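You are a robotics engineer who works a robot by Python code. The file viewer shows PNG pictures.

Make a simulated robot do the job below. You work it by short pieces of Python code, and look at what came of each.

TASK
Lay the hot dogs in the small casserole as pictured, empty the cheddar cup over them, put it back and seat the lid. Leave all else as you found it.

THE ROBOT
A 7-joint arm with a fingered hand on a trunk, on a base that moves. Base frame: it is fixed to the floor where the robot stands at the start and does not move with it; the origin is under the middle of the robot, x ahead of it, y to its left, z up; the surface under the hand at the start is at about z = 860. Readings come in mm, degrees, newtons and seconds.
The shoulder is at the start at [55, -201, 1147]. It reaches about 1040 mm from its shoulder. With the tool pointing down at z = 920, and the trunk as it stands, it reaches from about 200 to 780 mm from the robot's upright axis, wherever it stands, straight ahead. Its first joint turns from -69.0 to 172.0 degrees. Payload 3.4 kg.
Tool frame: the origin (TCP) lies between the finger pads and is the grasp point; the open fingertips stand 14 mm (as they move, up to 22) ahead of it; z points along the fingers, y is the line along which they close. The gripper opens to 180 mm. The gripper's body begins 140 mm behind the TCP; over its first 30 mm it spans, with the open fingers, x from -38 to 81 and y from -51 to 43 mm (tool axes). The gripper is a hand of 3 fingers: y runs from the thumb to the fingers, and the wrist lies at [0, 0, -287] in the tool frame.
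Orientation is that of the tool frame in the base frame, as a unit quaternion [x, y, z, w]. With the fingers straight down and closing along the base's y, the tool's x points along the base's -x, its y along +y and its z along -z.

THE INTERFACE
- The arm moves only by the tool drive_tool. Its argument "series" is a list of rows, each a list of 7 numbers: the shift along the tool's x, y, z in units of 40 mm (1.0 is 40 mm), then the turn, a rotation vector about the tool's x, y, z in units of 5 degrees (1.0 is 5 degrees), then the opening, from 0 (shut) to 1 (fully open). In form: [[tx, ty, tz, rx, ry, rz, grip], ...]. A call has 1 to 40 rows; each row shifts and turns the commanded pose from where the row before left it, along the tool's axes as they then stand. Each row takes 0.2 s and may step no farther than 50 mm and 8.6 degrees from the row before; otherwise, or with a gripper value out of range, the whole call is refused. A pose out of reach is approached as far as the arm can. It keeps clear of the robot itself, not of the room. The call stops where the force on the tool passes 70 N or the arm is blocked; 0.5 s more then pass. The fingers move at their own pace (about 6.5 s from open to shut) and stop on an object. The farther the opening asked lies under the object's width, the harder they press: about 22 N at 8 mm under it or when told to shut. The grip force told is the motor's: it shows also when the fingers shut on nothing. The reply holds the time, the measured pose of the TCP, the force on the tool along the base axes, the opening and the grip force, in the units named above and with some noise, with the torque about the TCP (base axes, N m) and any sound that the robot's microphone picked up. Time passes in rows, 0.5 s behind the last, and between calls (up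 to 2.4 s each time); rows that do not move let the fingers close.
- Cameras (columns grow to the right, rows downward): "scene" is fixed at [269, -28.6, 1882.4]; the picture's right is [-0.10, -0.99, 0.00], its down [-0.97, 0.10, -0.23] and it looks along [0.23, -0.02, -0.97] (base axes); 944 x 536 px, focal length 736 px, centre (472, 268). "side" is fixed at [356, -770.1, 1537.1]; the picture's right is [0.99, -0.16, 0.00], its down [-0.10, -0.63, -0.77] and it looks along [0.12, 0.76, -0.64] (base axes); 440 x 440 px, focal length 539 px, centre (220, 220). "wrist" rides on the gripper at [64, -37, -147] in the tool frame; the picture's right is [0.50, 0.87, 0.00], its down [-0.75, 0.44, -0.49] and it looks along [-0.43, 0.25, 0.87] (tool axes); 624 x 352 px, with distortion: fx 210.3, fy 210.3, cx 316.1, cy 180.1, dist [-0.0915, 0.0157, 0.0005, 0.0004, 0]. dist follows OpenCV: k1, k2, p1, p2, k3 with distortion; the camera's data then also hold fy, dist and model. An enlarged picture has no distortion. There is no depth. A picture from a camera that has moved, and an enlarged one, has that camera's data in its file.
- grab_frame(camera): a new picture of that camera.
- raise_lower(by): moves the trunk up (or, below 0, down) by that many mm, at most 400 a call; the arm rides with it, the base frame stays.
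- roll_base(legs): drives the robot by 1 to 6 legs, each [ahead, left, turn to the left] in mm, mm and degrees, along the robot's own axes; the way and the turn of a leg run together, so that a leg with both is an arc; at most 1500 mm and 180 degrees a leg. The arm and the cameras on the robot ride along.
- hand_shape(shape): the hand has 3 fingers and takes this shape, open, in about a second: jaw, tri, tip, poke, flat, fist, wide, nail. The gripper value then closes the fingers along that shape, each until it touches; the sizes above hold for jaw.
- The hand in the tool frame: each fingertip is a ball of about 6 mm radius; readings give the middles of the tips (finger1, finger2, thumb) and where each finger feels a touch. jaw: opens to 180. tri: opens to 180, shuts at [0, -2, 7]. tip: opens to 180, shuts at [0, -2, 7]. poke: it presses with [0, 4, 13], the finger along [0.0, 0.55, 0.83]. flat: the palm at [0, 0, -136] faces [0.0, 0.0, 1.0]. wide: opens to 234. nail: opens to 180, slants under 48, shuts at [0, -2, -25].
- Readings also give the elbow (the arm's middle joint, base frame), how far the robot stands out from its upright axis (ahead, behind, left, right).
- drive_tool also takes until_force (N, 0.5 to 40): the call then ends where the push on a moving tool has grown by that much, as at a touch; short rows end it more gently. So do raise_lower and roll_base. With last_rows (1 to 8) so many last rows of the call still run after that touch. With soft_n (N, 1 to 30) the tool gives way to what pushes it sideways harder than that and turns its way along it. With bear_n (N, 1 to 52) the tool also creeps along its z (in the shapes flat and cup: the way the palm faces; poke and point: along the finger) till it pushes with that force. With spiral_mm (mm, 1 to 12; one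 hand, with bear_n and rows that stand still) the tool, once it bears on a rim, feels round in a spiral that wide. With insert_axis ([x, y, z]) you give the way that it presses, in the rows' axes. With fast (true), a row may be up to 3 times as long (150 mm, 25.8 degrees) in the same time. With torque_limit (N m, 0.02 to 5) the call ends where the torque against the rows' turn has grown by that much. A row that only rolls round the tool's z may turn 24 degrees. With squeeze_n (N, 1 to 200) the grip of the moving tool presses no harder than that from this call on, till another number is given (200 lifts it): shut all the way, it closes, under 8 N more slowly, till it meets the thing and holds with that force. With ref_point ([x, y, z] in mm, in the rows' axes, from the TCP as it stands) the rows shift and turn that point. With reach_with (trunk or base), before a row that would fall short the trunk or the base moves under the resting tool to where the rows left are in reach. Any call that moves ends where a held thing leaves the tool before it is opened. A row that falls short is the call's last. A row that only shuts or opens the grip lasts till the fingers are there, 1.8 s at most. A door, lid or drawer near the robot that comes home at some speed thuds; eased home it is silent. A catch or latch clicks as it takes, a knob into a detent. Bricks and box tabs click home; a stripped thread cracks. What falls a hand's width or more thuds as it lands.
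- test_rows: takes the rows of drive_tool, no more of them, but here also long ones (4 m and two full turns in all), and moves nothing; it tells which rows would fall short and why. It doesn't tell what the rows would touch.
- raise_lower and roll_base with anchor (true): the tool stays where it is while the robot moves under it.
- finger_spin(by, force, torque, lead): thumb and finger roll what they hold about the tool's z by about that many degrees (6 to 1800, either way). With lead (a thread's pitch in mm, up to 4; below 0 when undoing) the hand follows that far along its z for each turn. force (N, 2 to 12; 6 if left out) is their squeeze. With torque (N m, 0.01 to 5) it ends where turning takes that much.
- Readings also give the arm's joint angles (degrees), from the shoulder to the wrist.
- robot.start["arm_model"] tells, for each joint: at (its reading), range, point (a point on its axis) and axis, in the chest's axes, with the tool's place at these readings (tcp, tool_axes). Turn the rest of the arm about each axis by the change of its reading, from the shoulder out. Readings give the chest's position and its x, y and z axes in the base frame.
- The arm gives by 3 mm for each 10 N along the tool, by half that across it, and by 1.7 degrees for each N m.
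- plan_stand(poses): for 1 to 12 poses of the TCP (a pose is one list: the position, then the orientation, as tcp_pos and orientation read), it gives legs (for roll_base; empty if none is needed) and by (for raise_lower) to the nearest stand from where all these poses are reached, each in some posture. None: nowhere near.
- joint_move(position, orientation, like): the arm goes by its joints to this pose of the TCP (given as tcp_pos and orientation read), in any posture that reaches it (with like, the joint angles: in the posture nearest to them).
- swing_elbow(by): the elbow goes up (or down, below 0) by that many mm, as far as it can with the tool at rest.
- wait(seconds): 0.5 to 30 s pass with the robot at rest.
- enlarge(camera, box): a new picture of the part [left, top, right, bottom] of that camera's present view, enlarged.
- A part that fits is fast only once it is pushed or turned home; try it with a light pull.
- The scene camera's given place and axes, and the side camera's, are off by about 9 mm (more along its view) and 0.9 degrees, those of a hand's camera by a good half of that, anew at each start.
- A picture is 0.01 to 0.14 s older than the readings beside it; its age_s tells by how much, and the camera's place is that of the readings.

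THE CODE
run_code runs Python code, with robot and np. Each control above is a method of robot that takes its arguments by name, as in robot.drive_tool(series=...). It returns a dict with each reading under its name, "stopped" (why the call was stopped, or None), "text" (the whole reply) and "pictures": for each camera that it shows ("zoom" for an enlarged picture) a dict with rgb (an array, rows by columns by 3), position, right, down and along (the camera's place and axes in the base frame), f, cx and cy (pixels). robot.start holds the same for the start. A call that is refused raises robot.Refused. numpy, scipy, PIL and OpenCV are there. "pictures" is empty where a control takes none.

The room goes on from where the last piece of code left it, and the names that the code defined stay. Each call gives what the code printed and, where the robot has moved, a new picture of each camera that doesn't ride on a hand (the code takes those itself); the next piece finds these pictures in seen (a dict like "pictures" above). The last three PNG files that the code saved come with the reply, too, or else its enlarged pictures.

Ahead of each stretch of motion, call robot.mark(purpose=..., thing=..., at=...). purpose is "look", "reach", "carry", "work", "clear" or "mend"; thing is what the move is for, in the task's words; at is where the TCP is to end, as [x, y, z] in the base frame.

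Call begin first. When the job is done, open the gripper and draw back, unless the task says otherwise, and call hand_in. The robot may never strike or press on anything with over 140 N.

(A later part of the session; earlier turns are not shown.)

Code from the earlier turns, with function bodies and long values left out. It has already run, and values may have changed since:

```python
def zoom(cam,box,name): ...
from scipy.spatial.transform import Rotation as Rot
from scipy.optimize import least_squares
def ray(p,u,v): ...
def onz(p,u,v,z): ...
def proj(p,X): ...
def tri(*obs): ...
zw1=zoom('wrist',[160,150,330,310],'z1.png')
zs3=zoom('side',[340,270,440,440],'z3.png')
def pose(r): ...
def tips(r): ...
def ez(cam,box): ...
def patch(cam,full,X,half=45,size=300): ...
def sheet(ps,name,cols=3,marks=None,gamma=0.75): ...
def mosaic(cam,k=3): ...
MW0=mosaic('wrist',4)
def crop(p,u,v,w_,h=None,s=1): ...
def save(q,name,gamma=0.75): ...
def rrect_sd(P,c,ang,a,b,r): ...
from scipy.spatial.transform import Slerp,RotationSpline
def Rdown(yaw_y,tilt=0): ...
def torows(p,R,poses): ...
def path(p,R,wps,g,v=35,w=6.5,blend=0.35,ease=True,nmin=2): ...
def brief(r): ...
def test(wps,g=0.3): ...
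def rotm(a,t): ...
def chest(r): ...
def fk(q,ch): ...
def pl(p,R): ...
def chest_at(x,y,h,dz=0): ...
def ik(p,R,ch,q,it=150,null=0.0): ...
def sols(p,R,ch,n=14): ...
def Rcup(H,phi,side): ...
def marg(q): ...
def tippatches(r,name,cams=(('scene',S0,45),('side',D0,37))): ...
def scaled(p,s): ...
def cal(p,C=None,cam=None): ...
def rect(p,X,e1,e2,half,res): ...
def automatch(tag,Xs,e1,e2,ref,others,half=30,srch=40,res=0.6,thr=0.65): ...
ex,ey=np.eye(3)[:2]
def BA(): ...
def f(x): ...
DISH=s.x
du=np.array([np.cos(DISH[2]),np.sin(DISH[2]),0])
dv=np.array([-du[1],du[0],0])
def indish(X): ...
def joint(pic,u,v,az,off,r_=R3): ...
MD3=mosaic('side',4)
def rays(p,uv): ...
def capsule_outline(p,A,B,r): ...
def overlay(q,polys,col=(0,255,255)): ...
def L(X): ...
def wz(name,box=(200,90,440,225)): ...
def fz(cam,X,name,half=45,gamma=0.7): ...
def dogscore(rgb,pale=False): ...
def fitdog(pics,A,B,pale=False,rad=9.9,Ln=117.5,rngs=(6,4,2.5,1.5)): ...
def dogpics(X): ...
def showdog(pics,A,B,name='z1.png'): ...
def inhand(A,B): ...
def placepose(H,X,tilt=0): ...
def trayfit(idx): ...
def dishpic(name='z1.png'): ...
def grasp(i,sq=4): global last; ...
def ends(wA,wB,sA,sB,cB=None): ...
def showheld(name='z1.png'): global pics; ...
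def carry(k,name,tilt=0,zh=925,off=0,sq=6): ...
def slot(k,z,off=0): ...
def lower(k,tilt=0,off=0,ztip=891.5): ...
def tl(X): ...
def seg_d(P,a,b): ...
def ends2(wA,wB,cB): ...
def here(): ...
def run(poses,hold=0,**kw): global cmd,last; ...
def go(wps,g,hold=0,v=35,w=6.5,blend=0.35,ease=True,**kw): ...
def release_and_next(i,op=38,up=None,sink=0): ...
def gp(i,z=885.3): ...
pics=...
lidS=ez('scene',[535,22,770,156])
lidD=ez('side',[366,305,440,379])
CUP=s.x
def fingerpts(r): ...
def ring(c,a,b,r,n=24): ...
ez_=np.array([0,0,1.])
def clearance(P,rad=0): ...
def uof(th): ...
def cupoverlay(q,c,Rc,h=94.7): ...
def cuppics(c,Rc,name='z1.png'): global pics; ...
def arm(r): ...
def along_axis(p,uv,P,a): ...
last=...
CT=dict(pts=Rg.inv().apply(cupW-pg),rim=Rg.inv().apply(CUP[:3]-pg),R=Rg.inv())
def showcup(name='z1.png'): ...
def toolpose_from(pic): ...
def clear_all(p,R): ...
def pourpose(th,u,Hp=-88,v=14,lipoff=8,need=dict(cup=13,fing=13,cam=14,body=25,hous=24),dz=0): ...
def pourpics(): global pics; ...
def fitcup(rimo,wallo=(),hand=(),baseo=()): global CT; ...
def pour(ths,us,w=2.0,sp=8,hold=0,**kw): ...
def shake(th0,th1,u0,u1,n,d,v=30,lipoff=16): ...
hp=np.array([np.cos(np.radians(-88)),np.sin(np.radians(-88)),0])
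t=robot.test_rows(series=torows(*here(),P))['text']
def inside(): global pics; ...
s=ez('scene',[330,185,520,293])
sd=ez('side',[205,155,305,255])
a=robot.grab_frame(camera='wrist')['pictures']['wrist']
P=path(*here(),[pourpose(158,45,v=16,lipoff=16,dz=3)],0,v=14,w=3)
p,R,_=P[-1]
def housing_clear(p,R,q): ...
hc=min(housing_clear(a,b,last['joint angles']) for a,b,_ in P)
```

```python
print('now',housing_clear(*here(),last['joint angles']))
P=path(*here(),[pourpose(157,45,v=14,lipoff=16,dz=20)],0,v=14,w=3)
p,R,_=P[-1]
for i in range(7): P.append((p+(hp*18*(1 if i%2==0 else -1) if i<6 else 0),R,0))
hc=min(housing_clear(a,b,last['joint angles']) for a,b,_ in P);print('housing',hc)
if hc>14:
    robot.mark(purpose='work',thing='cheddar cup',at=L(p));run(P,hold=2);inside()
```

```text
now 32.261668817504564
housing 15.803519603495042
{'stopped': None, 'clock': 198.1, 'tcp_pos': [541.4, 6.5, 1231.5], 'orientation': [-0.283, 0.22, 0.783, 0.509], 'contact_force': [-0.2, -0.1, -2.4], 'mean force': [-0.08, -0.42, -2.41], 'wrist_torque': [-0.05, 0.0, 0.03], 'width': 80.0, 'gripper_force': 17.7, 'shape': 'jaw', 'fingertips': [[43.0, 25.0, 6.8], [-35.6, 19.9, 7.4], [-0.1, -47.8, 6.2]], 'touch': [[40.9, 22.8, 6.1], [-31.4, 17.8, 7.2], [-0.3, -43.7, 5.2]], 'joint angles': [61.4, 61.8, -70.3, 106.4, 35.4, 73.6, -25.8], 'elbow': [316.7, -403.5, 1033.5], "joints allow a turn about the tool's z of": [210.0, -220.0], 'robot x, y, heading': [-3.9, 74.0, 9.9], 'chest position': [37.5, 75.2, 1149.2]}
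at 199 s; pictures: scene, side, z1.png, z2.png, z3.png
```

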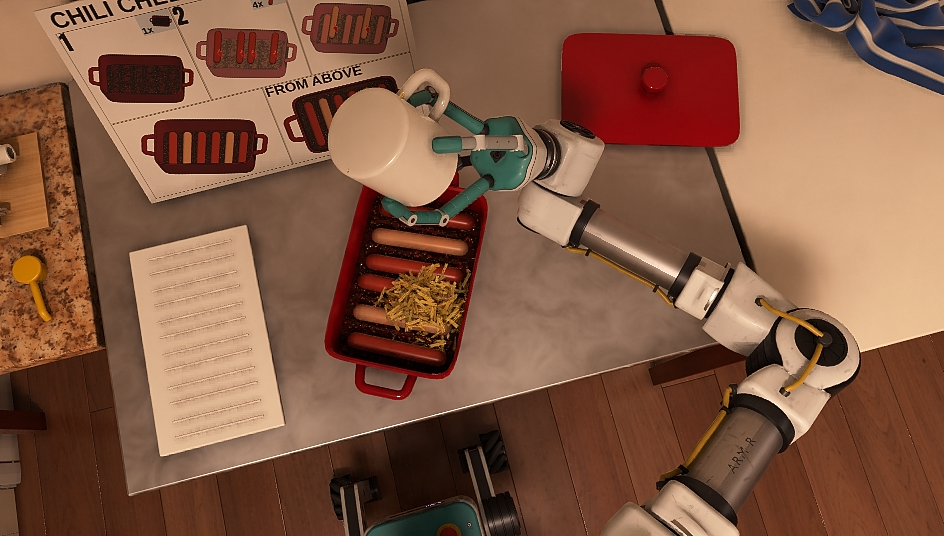

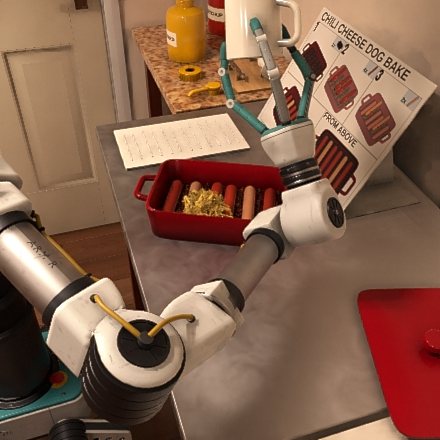

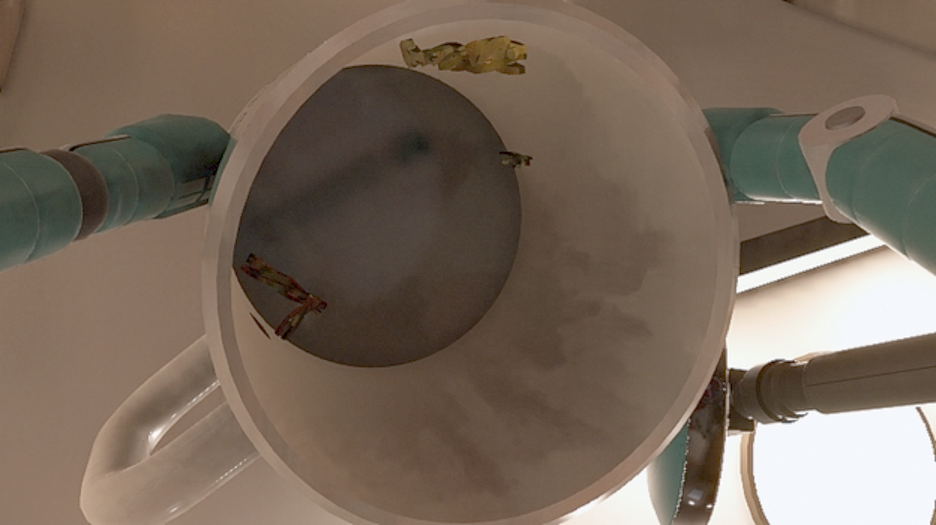

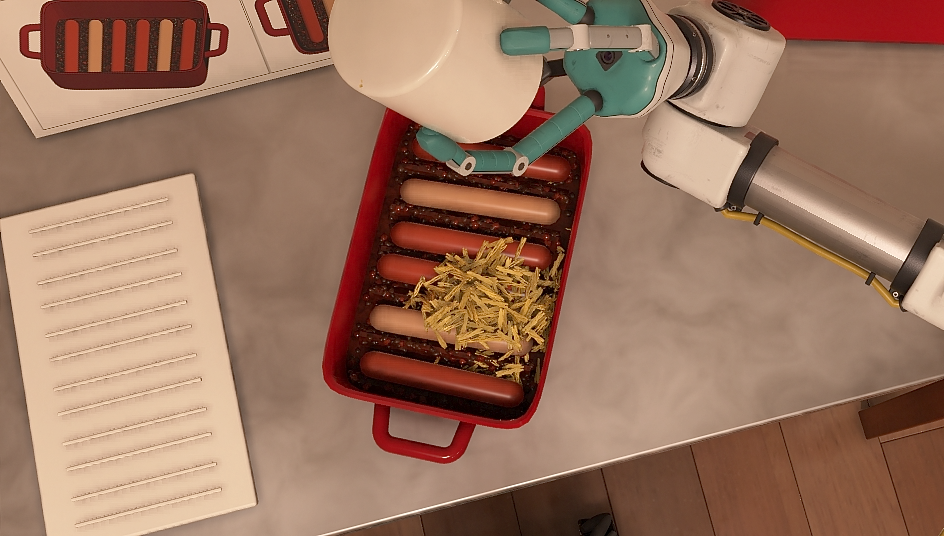

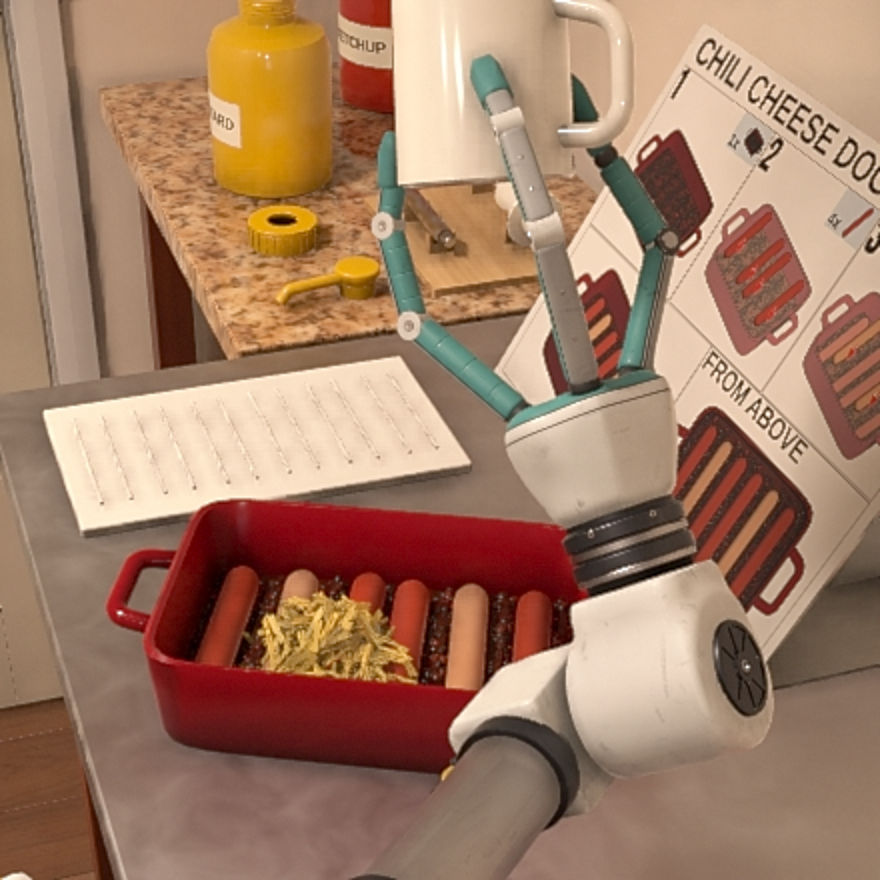

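```python
p,R=here();R2_=R*Rot.from_euler('z',75,degrees=True);p2=p-du*14+dv*8
P=path(p,R,[(p2,R2_)],0,w=7)
for a,b,_ in P[::3]+P[-1:]:
    n=(b*CT['R']).apply(ez_);dn=-ez_-n*(-ez_@n);dn/=np.linalg.norm(dn);lo=b.inv().apply(dn)
    print('tilt',round(np.degrees(np.arccos(n[2]))),'low az',round(np.degrees(np.arctan2(lo[1],lo[0]))),'lip',indish(a+b.apply(CT['rim'])+40*dn),'dir',(n@du).round(2),(n@dv).round(2),{k:round(v) for k,v in clear_all(a,b).items()},round(housing_clear(a,b,last['joint angles'])))
robot.mark(purpose='work',thing='cheddar cup',at=L(p2));run(P,hold=2);inside()
```

```text
tilt 156 low az -24 lip [  43.5   14.4 1186.1] dir 0.12 -0.38 {'cup': 254, 'fing': 149, 'cam': 111, 'body': 78, 'hous': 46} 29
tilt 151 low az -50 lip [  42.7   12.6 1183.9] dir 0.07 -0.47 {'cup': 251, 'fing': 155, 'cam': 110, 'body': 75, 'hous': 46} 29
tilt 145 low az -71 lip [  38.9    7.7 1182. ] dir 0.05 -0.58 {'cup': 249, 'fing': 150, 'cam': 110, 'body': 73, 'hous': 46} 30
tilt 137 low az -88 lip [  34.2    1.8 1181.3] dir 0.06 -0.67 {'cup': 248, 'fing': 145, 'cam': 116, 'body': 70, 'hous': 46} 30
tilt 133 low az -99 lip [  31.4   -2.  1181.5] dir 0.1 -0.73 {'cup': 248, 'fing': 144, 'cam': 124, 'body': 68, 'hous': 46} 30
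tilt 133 low az -99 lip [  31.4   -2.  1181.5] dir 0.1 -0.73 {'cup': 248, 'fing': 144, 'cam': 124, 'body': 68, 'hous': 46} 30
{'stopped': None, 'clock': 201.7, 'tcp_pos': [531.1, 17.3, 1230.2], 'orientation': [-0.091, 0.348, 0.93, -0.074], 'contact_force': [1.3, 0.0, -2.8], 'mean force': [0.2, -0.05, -2.81], 'wrist_torque': [-0.02, 0.03, 0.02], 'width': 80.1, 'gripper_force': 18.0, 'shape': 'jaw', 'fingertips': [[43.8, 26.1, 7.0], [-35.3, 18.8, 7.1], [-0.1, -47.3, 6.2]], 'touch': [[40.3, 23.8, 6.6], [-34.0, 17.1, 6.8], [-0.1, -45.3, 6.5]], 'joint angles': [69.6, 63.3, -81.6, 109.2, 39.5, 75.0, 43.8], 'elbow': [324.5, -408.8, 1061.9], "joints allow a turn about the tool's z of": [140.0, -300.0], 'robot x, y, heading': [-4.0, 74.0, 9.9], 'chest position': [37.4, 75.2, 1149.6]}
at 203 s; pictures: scene, side, z1.png, z2.png, z3.png
```

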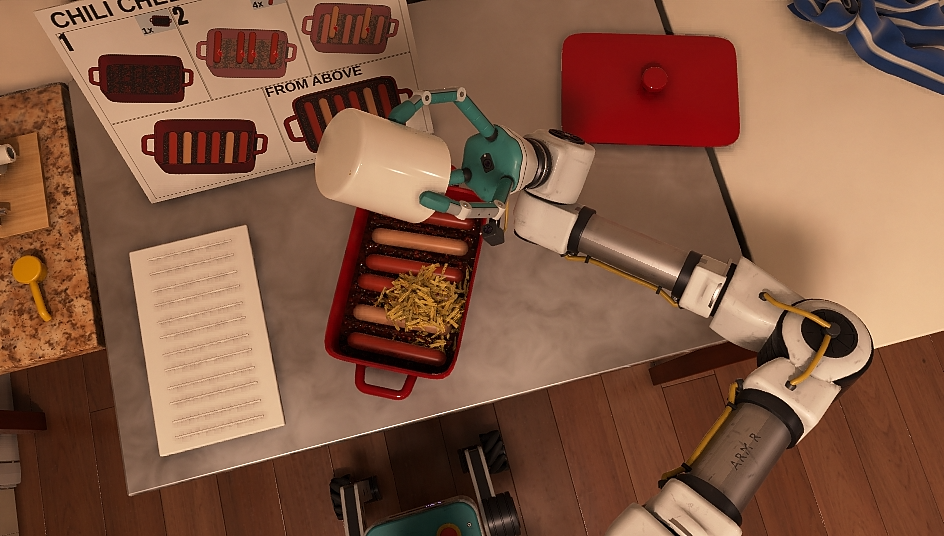

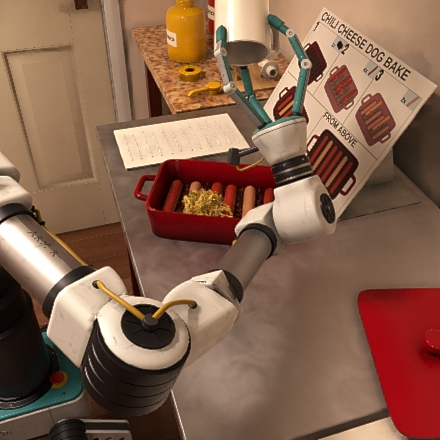

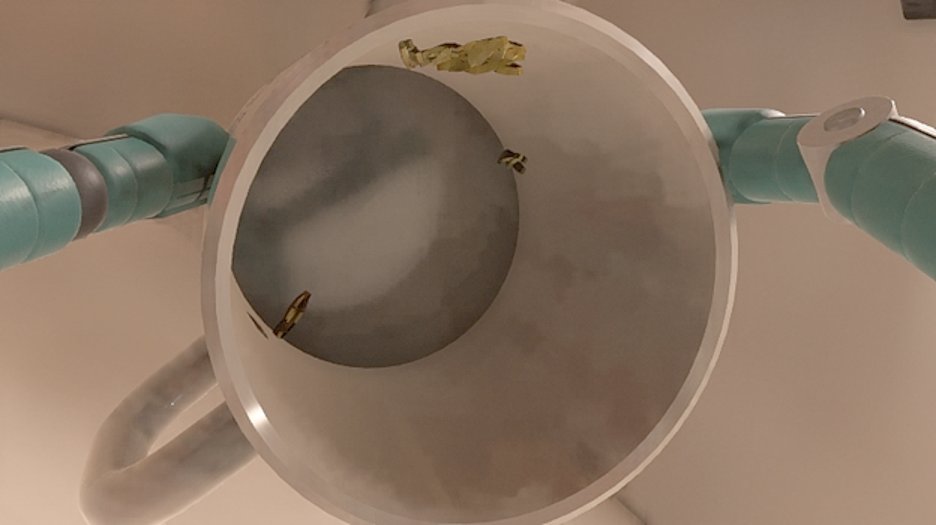

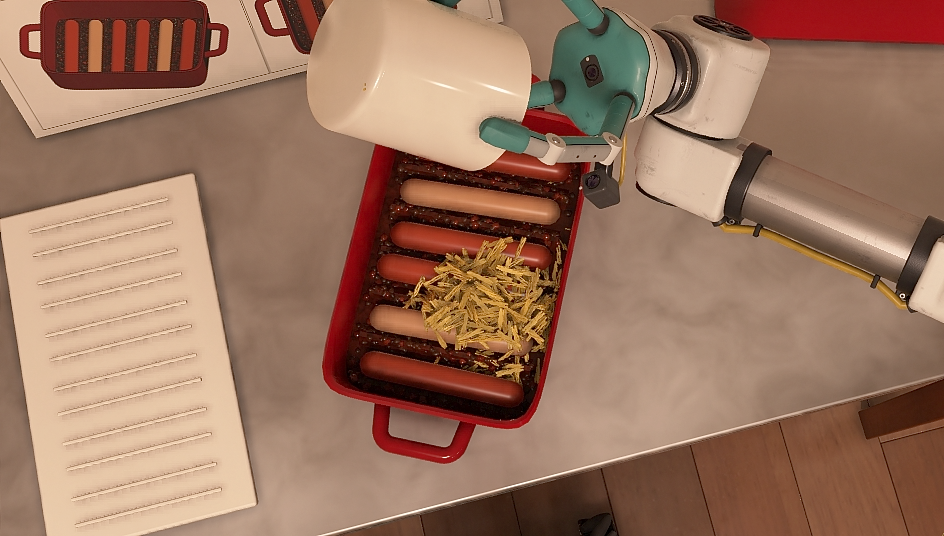

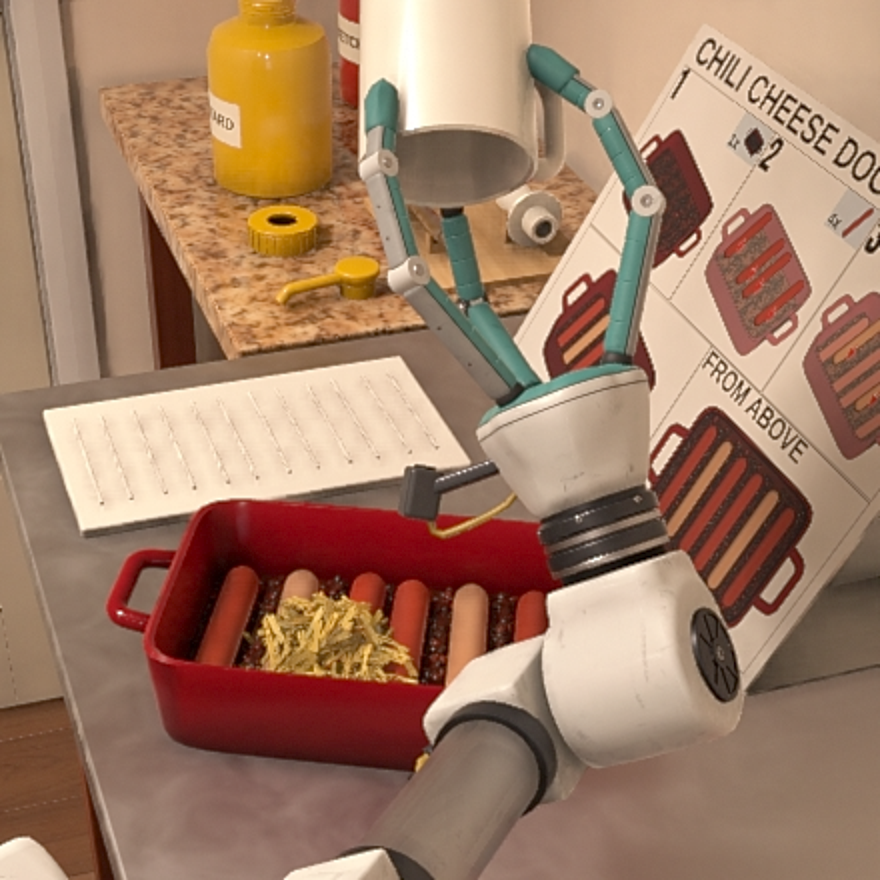

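```python
a=cal(scaled(pics[0],1.5))
sd=ez('side',[100,0,380,280]);sd['cam']='side';s2=cal(scaled(sd,2));s=ez('scene',[130,120,700,444]);s['cam']='scene';b=cal(s)
c,Rc=fitcup([(a,uv) for uv in[(201,300),(738,262),(285,88),(660,72),(262,470),(680,440)]]+[(s2,uv) for uv in[(440,125),(537,160),(470,207),(505,135),(410,193),(515,195)]],
 [(s2,(362,60)),(s2,(529,25)),(s2,(535,120)),(b,(400,150)),(b,(470,15)),(b,(450,162))])
def cupplace(dz):
    R=CT['R'].inv();return CUP[:3]+[0,0,dz]-R.apply(CT['rim']),R
p,R=here();e=cupplace(25);sl=Slerp([0,1],Rot.concatenate([R,e[1]]));print(np.degrees((R.inv()*e[1]).magnitude()),e[0],e[1].as_matrix())
P=path(p,R,[(np.array([525,20,1130.]),sl(0.35)),(np.array([528,-130,1050.]),sl(0.72)),(cupplace(85)[0]+[0,10,0],e[1]),(*e,12)],0,v=28,w=7,blend=0.48)
q=np.array(last['joint angles']);hs=[]
for i,(a_,b_,_) in enumerate(P):
    q,ok,el=ik(a_,b_,chest(last),q,60);hs.append(housing_clear(a_,b_,q))
    if i%5==0: print(i,ok,q.round(),el.round())
print(len(P),{k:round(min(clear_all(a,b)[k] for a,b,_ in P)) for k in('cup','fing','cam','body','hous')},min(hs))
t=robot.test_rows(series=torows(p,R,P[:40]))['text'];print(t)
if t.startswith('every') and min(hs)>20:
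    robot.mark(purpose='carry',thing='cheddar cup',at=L(cupplace(0)[0]));run(P);showcup();save(scaled(pics[0],2),'z2.png');save(scaled(pics[1],2),'z3.png')
```

```text
change [ 1.3 -1.7  0.2 -0.9 -2.3 -1.1] res 4.16 axis in tool [ 0.329  0.096 -0.939] lean 20.1 rim [ 15.515   0.844 -25.786] tilt 132.3
159.05631872195676 [ 533.004 -361.397  950.242] [[ 0.324 -0.946  0.016]
 [-0.887 -0.309 -0.343]
 [ 0.329  0.096 -0.939]]
0 True [ 70.  63. -82. 106.  37.  77.  46.] [ 327. -404. 1061.]
5 True [ 82.  53. -87.  78.  10.  99.  56.] [ 384. -353. 1082.]
10 False [ 102.   46. -106.   60.  -10.  115.   42.] [ 418. -314. 1165.]
15 True [ 133.   41. -147.   65.  -24.  113.   13.] [ 385. -305. 1303.]
20 True [ 147.   51. -147.   81.  -56.  104.   10.] [ 318. -367. 1326.]
25 True [ 160.   69. -147.   97.  -87.  101.    8.] [ 243. -444. 1275.]
30 True [ 157.   75. -147.  101.  -95.   99.    8.] [ 232. -461. 1238.]
32 {'cup': 26, 'fing': 66, 'cam': 105, 'body': 74, 'hous': 47} 29.179987691812723
would fall short: row 11, 12, 13, 14 (row 11: joint 6 at its end (1 is at the shoulder); short by 7.0 mm and 3.0 degrees; another posture of the arm reaches the last pose; with reach_with the robot looks for a place from which the rows are in reach)
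fingertips at the last pose, as now bent (base frame): [[522.0, -407.0, 958.0], [502.0, -336.0, 932.0], [577.0, -346.0, 938.0]]
at 203 s; pictures: scene, side, 394_zoom.png, 395_zoom.png
```

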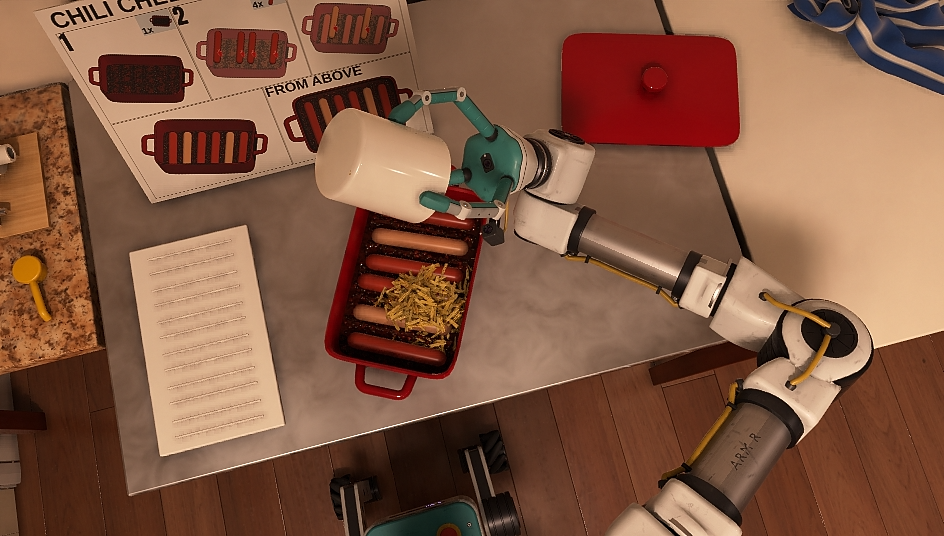

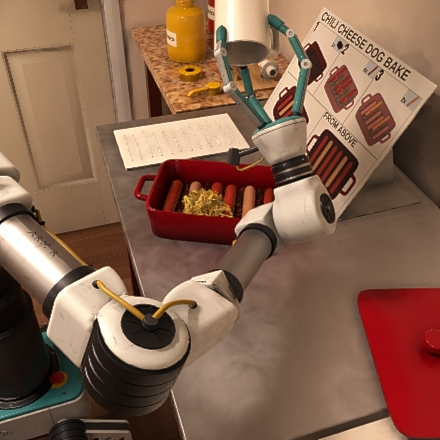

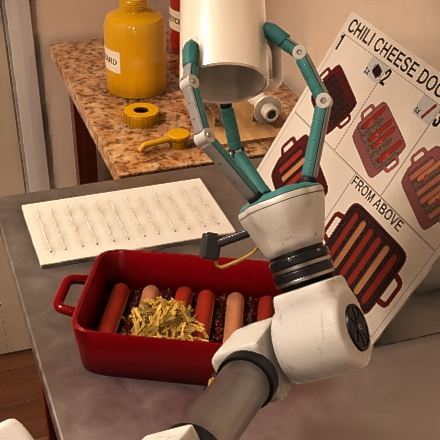

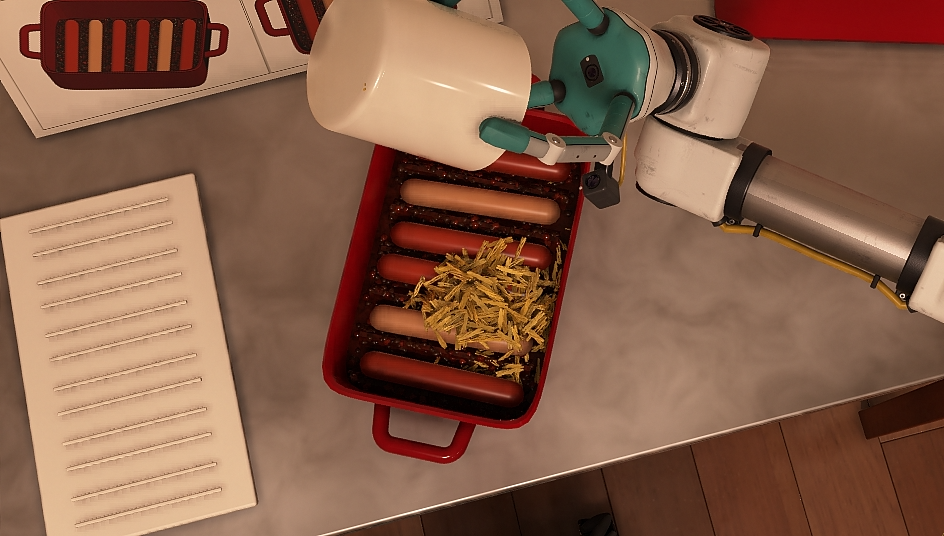

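```python
rz=lambda a:Rot.from_euler('z',a,degrees=True)
p,R=here();e=cupplace(25)
P=path(p,R,[(np.array([520,35,1105.]),Rcup(-78,-85,-1)*rz(48)),(np.array([525,-90,1035.]),Rcup(-72,-32,-1)*rz(18)),(cupplace(85)[0]+[0,10,0],e[1]),(*e,12)],0,v=28,w=7,blend=0.48)
q=np.array(last['joint angles']);hs=[]
for i,(a_,b_,_) in enumerate(P):
    q,ok,el=ik(a_,b_,chest(last),q,60);hs.append(housing_clear(a_,b_,q))
    if i%5==0: print(i,ok,q.round(),el.round(),(a_+b_.apply([0,0,-287])).round())
print(len(P),{k:round(min(clear_all(a,b)[k] for a,b,_ in P)) for k in('cup','fing','cam','body','hous')},min(hs))
t=robot.test_rows(series=torows(p,R,P[:40]))['text'];print(t)
if t.startswith('every') and min(hs)>20:
    robot.mark(purpose='carry',thing='cheddar cup',at=L(cupplace(0)[0]));run(P);showcup();save(scaled(pics[0],2),'z2.png');save(scaled(pics[1],2),'z3.png')
```

```text
0 True [ 70.  64. -82. 107.  38.  76.  45.] [ 322. -408. 1062.] [ 598. -170. 1020.]
5 True [ 76.  68. -85. 100.  14.  73.  43.] [ 307. -426. 1091.] [ 613. -230. 1071.]
10 True [ 86.  72. -86.  96. -12.  72.  43.] [ 293. -440. 1123.] [ 604. -258. 1152.]
15 True [ 98.  71. -86.  91. -39.  86.  41.] [ 300. -436. 1154.] [ 599. -257. 1240.]
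20 True [108.  71. -86.  90. -63. 102.  32.] [ 298. -436. 1179.] [ 577. -245. 1296.]
25 True [114.  74. -88.  94. -87. 115.  16.] [ 278. -447. 1190.] [ 551. -246. 1302.]
30 True [ 119.   79.  -97.  100. -102.  113.    6.] [ 246. -464. 1183.] [ 528. -257. 1255.]
35 {'cup': 26, 'fing': 66, 'cam': 105, 'body': 75, 'hous': 48} 33.05640489652191
every row is in reach
fingertips at the last pose, as now bent (base frame): [[522.0, -407.0, 957.0], [502.0, -336.0, 932.0], [577.0, -346.0, 937.0]]
{'stopped': None, 'clock': 210.3, 'tcp_pos': [530.9, -358.2, 947.4], 'orientation': [0.801, -0.574, 0.103, 0.135], 'contact_force': [0.2, 0.3, -2.8], 'wrist_torque': [0.02, 0.01, -0.02], 'width': 79.7, 'gripper_force': 18.6, 'shape': 'jaw', 'fingertips': [[43.8, 26.1, 7.0], [-35.2, 20.1, 6.9], [0.0, -47.0, 6.2]], 'touch': [[41.4, 24.0, 6.4], [-32.8, 17.9, 6.3], [0.5, -44.3, 6.8]], 'joint angles': [110.7, 80.8, -91.4, 102.4, -103.6, 110.6, 8.0], 'elbow': [241.4, -467.0, 1169.9], "joints allow a turn about the tool's z of": [160.0, -180.0], 'robot x, y, heading': [-4.0, 74.0, 9.9], 'chest position': [37.5, 74.9, 1149.0]}
at 212 s; pictures: scene, side, z1.png, z2.png, z3.png
```

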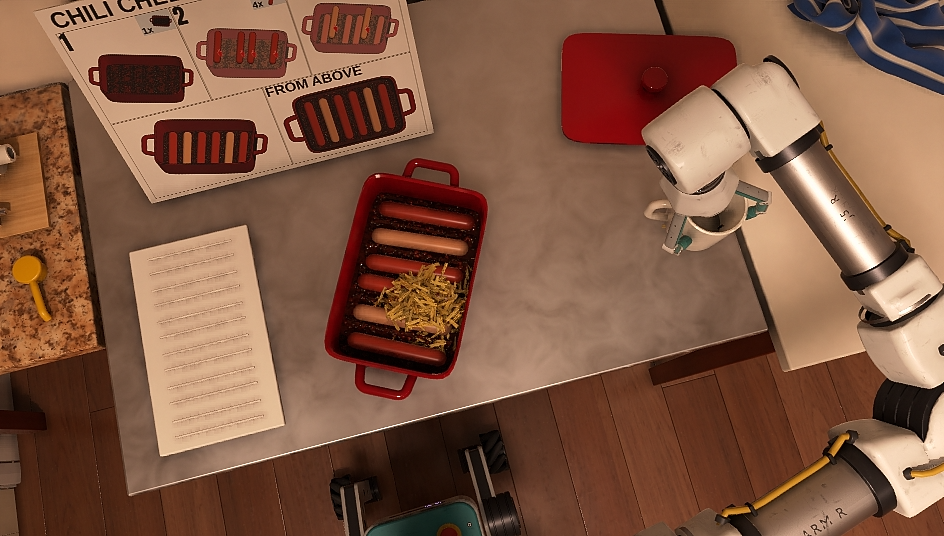

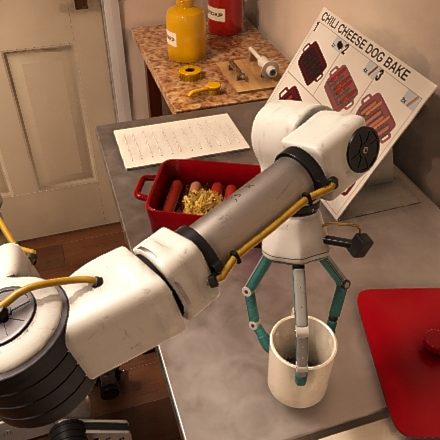

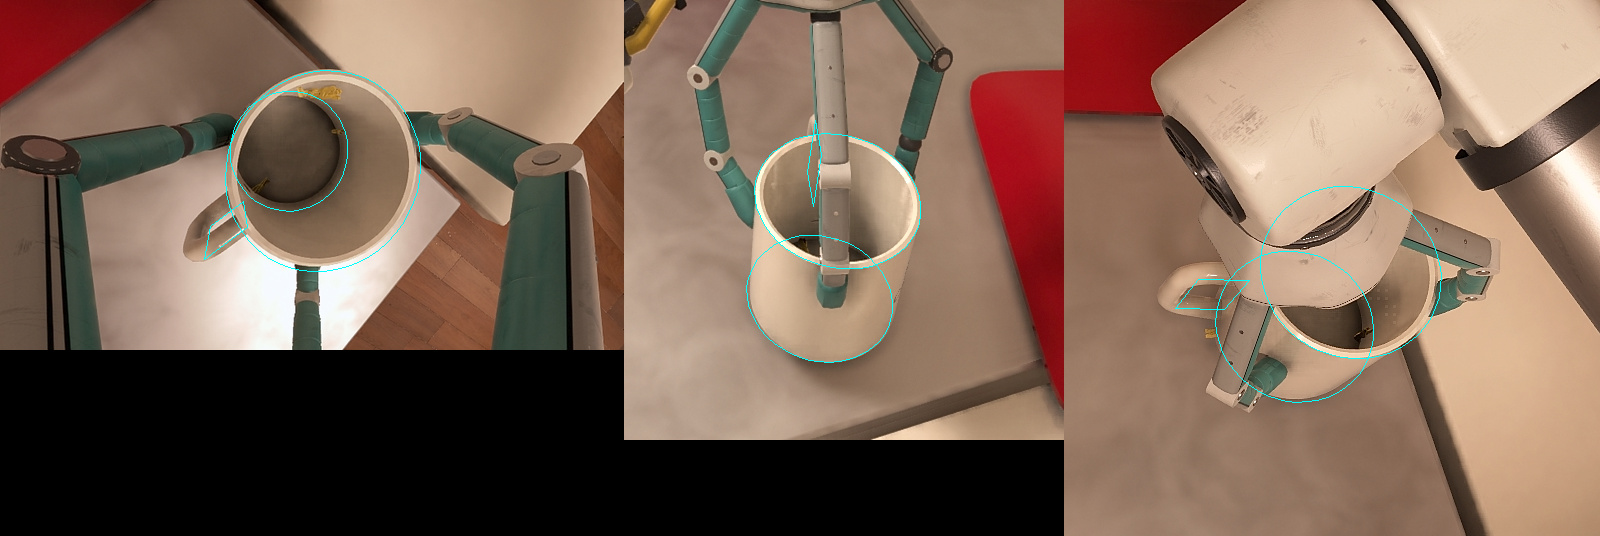

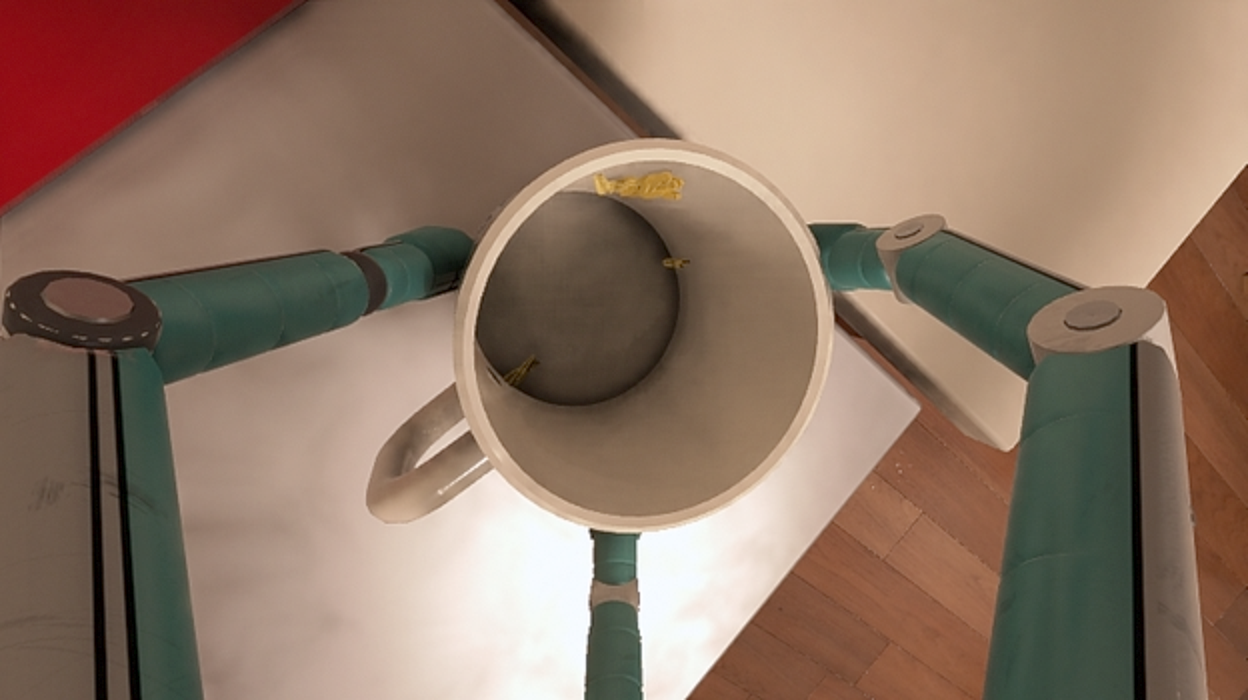

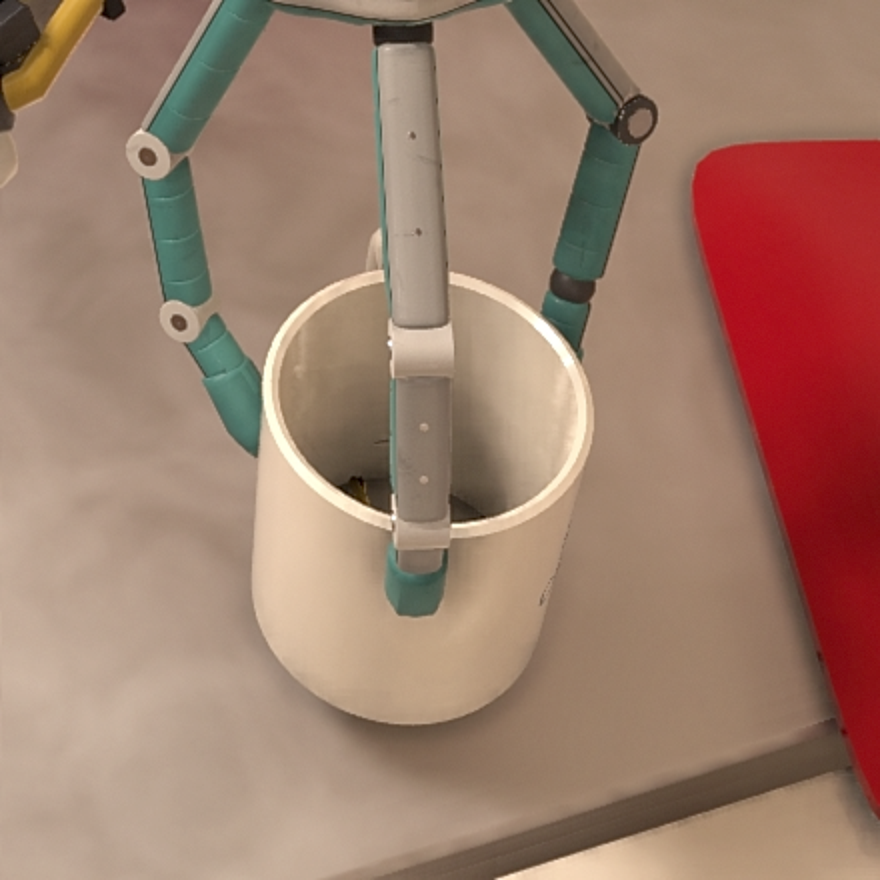

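```python
ps,Rs=toolpose_from(pics[0]);print('settled',ps,'commanded',here()[0]);cmd=(last,ps,Rs)
go([cupplace(-3)],0,v=4,until_force=4)
if last['stopped'] or last['contact_force'][2]>-0.8:
    p,R=pose(last);cmd=None;robot.mark(purpose='clear',thing='cheddar cup',at=L(p+[0,0,75]))
    run([(p,R,110/180)],hold=3)
cuppics(CUP[:3],Rot.identity())
lS=cal(lidS);lD=cal(scaled(lidD,1.5));zs3['cam']='side';z3_=cal(zs3);w_=cal(zw1)
lo=[(lS,uv) for uv in[(200,44),(450,49),(700,58),(778,73),(803,105),(812,250),(821,420),(814,466),(780,488),(700,495),(450,489),(200,480),(135,466),(110,420),(110,250),(113,100),(127,64)]]+[(z3_,uv) for uv in[(300,48),(430,46),(245,51),(228,68),(262,200),(312,370)]]+[(w_,uv) for uv in[(240,137),(195,178),(172,222),(240,265),(340,305),(405,285),(443,248),(400,215)]]
s=least_squares(lambda x:rrect_sd(np.array([onz(p,*uv,x[6]) for p,uv in lo]),x[:2],x[2],x[3],x[4],x[5]),[745,-335,-1.7,130,88,25,872]);LID=s.x;print(LID,np.degrees(LID[2]),s.fun.round(1))
print('knob top',tri((lS,481,225),(lD,616,305),(w_,299,261)))
kw=crop(MW0,*proj(cal(MW0),[748,-335,890]),130,130,5);save(kw,'z2.png',0.55);kd=crop(MD3,*proj(cal(MD3),[748,-335,890]),180,180,4);save(kd,'z3.png',0.55)
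```

```text
settled [ 532.268 -358.966  946.818] commanded [ 533.004 -361.397  950.242]
{'stopped': "stopped in row 9: the force on the tool changed by as much as was asked; the commanded pose now lies on the row's line, as far along as the tool got", 'clock': 216.1, 'tcp_pos': [532.6, -360.0, 926.4], 'orientation': [0.803, -0.57, 0.105, 0.139], 'contact_force': [-0.3, -0.2, -0.4], 'wrist_torque': [-0.04, 0.06, -0.01], 'width': 79.7, 'gripper_force': 18.2, 'shape': 'jaw', 'fingertips': [[43.8, 26.1, 7.0], [-35.2, 20.1, 6.9], [-0.3, -47.3, 7.2]], 'touch': [[41.4, 24.3, 5.5], [-31.9, 18.8, 6.9], [-0.6, -44.0, 7.0]], 'joint angles': [108.4, 81.2, -92.2, 102.7, -104.8, 108.2, 8.0], 'elbow': [238.0, -467.7, 1164.5], "joints allow a turn about the tool's z of": [160.0, -180.0], 'robot x, y, heading': [-4.0, 74.0, 9.9], 'chest position': [37.1, 75.2, 1149.0], 'stopped in row 9': "the force on the tool changed by as much as was asked; the commanded pose now lies on the row's line, as far along as the tool got"}
{'stopped': None, 'clock': 218.0, 'tcp_pos': [531.7, -361.1, 925.2], 'orientation': [0.803, -0.57, 0.106, 0.138], 'contact_force': [-0.5, 0.3, 0.1], 'mean force': [0.08, 0.51, 0.26], 'wrist_torque': [0.0, -0.03, -0.02], 'width': 111.0, 'gripper_force': 0.1, 'shape': 'jaw', 'fingertips': [[53.3, 31.4, 7.4], [-53.1, 30.5, 7.2], [0.0, -62.3, 7.7]], 'joint angles': [108.4, 81.5, -92.1, 102.9, -104.8, 108.0, 8.0], 'elbow': [236.5, -468.8, 1164.7], "joints allow a turn about the tool's z of": [160.0, -180.0], 'robot x, y, heading': [-4.0, 74.0, 9.9], 'chest position': [37.1, 75.2, 1149.0]}
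[ 752.324 -337.165   -1.702  130.151   88.761   27.811  869.473] -97.53041881387243 [-1.  -0.4 -1.4 -0.1  0.2 -0.4 -0.4  0.6 -1.1  0.   0.4 -0.4  1.5  0.4
  0.4 -0.3  0.5  1.1  0.6  0.8 -1.4 -1.  -0.3  1.5  1.4 -1.7  2.5  0.4
 -2.1 -1.7  1.4]
knob top (array([ 750.6, -337.5,  900.7]), [1.6, 2.0, 2.6])
at 218 s; pictures: scene, side, z1.png, z2.png, z3.png
```

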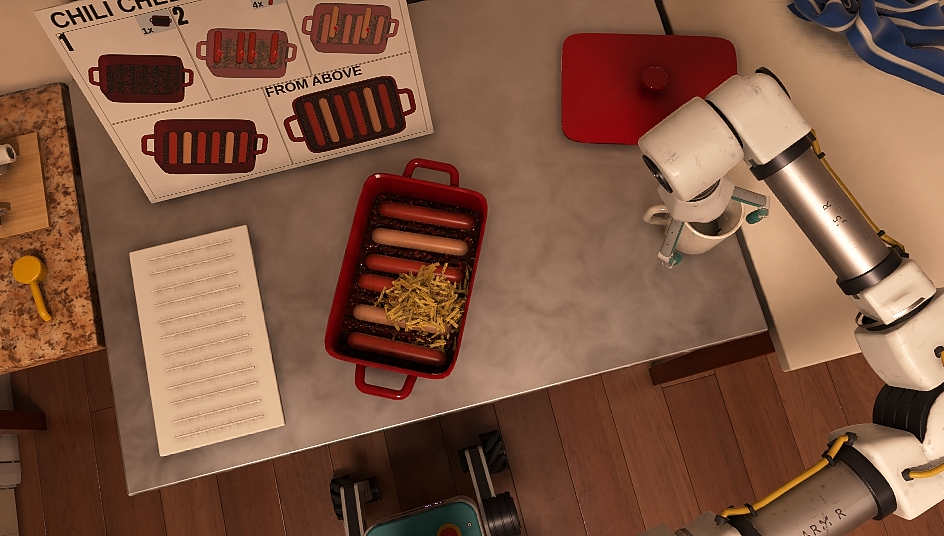

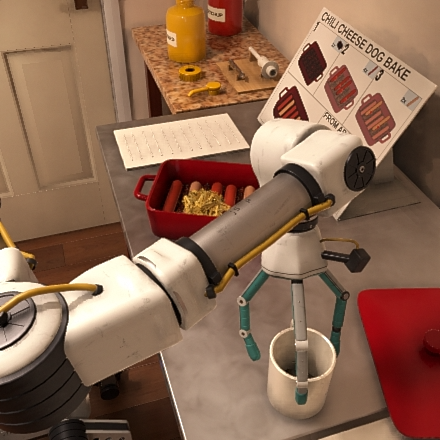

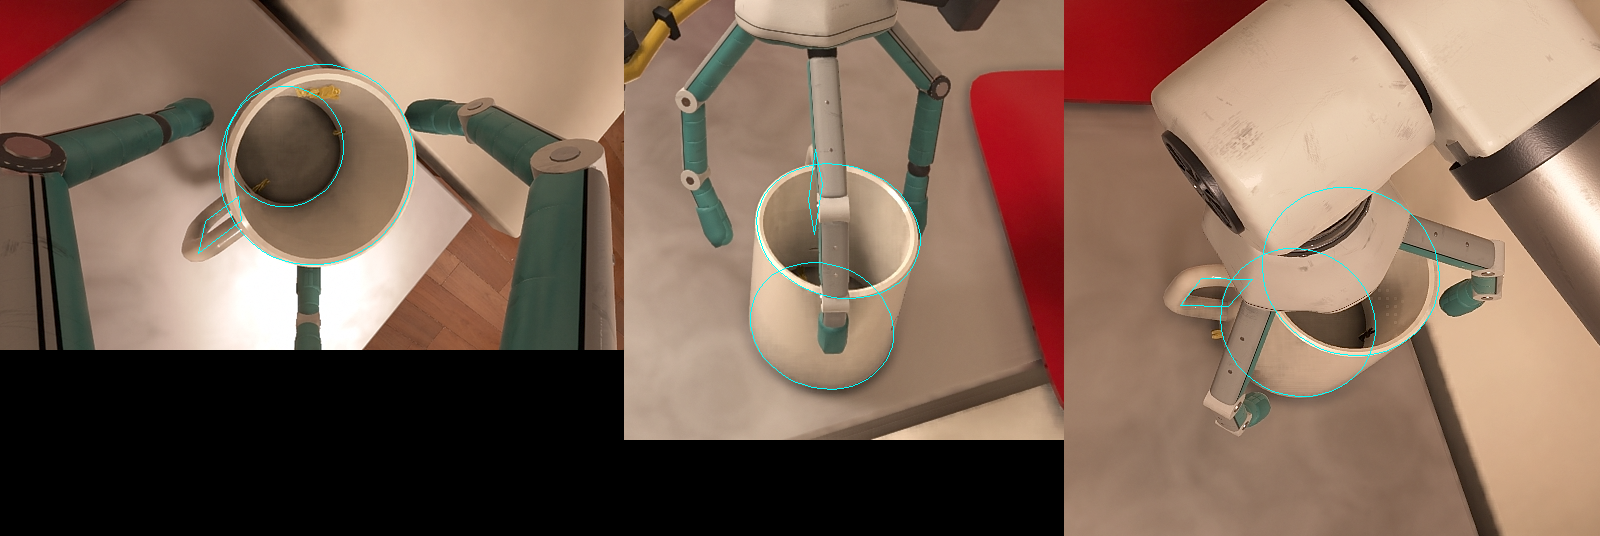

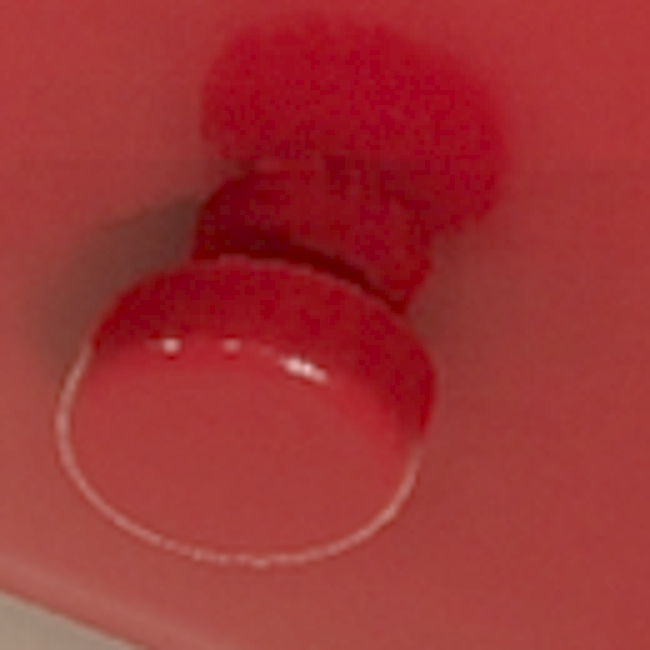

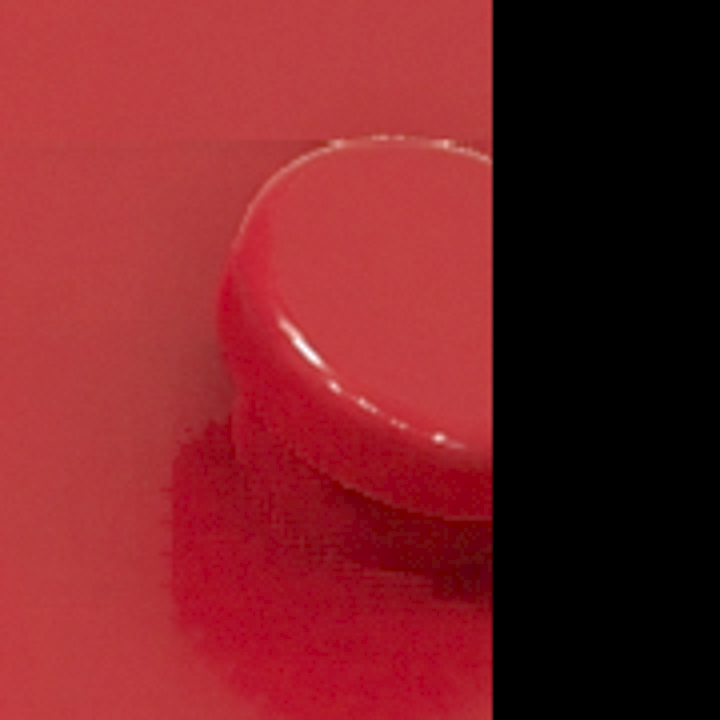

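```python
KN=np.array([751.3,-337.3,901.]);RL=Rdown(195)
p,R=here();sl=Slerp([0,1],Rot.concatenate([R,RL]))
P=path(p,R,[(p+[0,3,92],sl(0.3),14),(KN+[-25,0,100],RL),(KN+[0,0,28],RL,14)],lambda s:(110 if s<0.3 else 62)/180,v=26,blend=0.4)
m=[]
for a_,b_,g in P:
    F=fingerpts(61);Q=a_+b_.apply(F[:,:3]);rad=np.linalg.norm(Q[:,:2]-CUP[:2],axis=1);m.append((np.hypot(np.maximum(rad-43,0),np.maximum(Q[:,2]-955,0))-F[:,3]).min())
print(np.round(m))
t=robot.test_rows(series=torows(p,R,P+[(KN-[0,0,7],RL,.3),(KN+[-10,15,110],RL,0),(np.r_[DISH[:2],1000],Rdown(275.5),0),(np.r_[DISH[:2],955],Rdown(275.5),0)]))['text'];print(t)
if t.startswith('every') and min(m)>3:
    robot.mark(purpose='reach',thing='lid',at=L(KN-[0,0,7]));run(P,hold=2)
    MWL=mosaic('wrist',3);wl=scaled(MWL,0.5)
    def lidoutline(c,ang,z,a=130,b=88.5,r=26):
        pts=[]
        for sx,sy,t0 in[(1,1,0),(-1,1,90),(-1,-1,180),(1,-1,270)]:
            for t_ in np.radians(np.linspace(t0,t0+90,7)): pts.append([sx*(a-r)+r*np.cos(t_),sy*(b-r)+r*np.sin(t_),0])
        return Rot.from_euler('z',ang).apply(pts)+[c[0],c[1],z]
    save(overlay(wl,[proj(cal(wl),lidoutline(LID,LID[2],LID[6])),proj(cal(wl),ring(KN-[0,0,2],ex,ey,18.5))]),'z1.png')
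    a=wz('z2.png',(255,120,385,193));save(overlay(scaled(a,1.5),[proj(cal(scaled(a,1.5)),ring(KN-[0,0,2],ex,ey,18.5))]),'z2.png',0.55)
    hs_=ez('side',[130,125,310,305]);hs_['cam']='side';save(scaled(hs_,2),'z3.png')
```

```text
[  3.   5.   8.   8.  14.  24.  29.  33.  36.  38.  42.  52.  69.  87.
 102. 113. 120. 124. 126. 129. 131. 132.]
every row is in reach
fingertips at the last pose, as now bent (base frame): [[549.0, 12.0, 947.0], [444.0, 2.0, 947.0], [487.0, 99.0, 946.0]]
{'stopped': None, 'clock': 223.1, 'tcp_pos': [750.9, -336.7, 930.4], 'orientation': [0.794, -0.608, 0.001, 0.0], 'contact_force': [-0.2, -0.8, 0.6], 'mean force': [0.41, 0.66, 0.38], 'wrist_torque': [-0.01, 0.02, 0.04], 'width': 61.6, 'gripper_force': 0.0, 'shape': 'jaw', 'fingertips': [[32.1, 17.5, 8.7], [-32.0, 18.7, 6.8], [0.0, -37.7, 6.5]], 'joint angles': [102.2, 52.3, -85.4, 40.0, -95.1, 98.0, -17.9], 'elbow': [392.4, -349.2, 1173.4], "joints allow a turn about the tool's z of": [190.0, -150.0], 'robot x, y, heading': [-3.9, 74.0, 9.9], 'chest position': [39.5, 74.5, 1150.0]}
at 223 s; pictures: scene, side, z1.png, z2.png, z3.png
```

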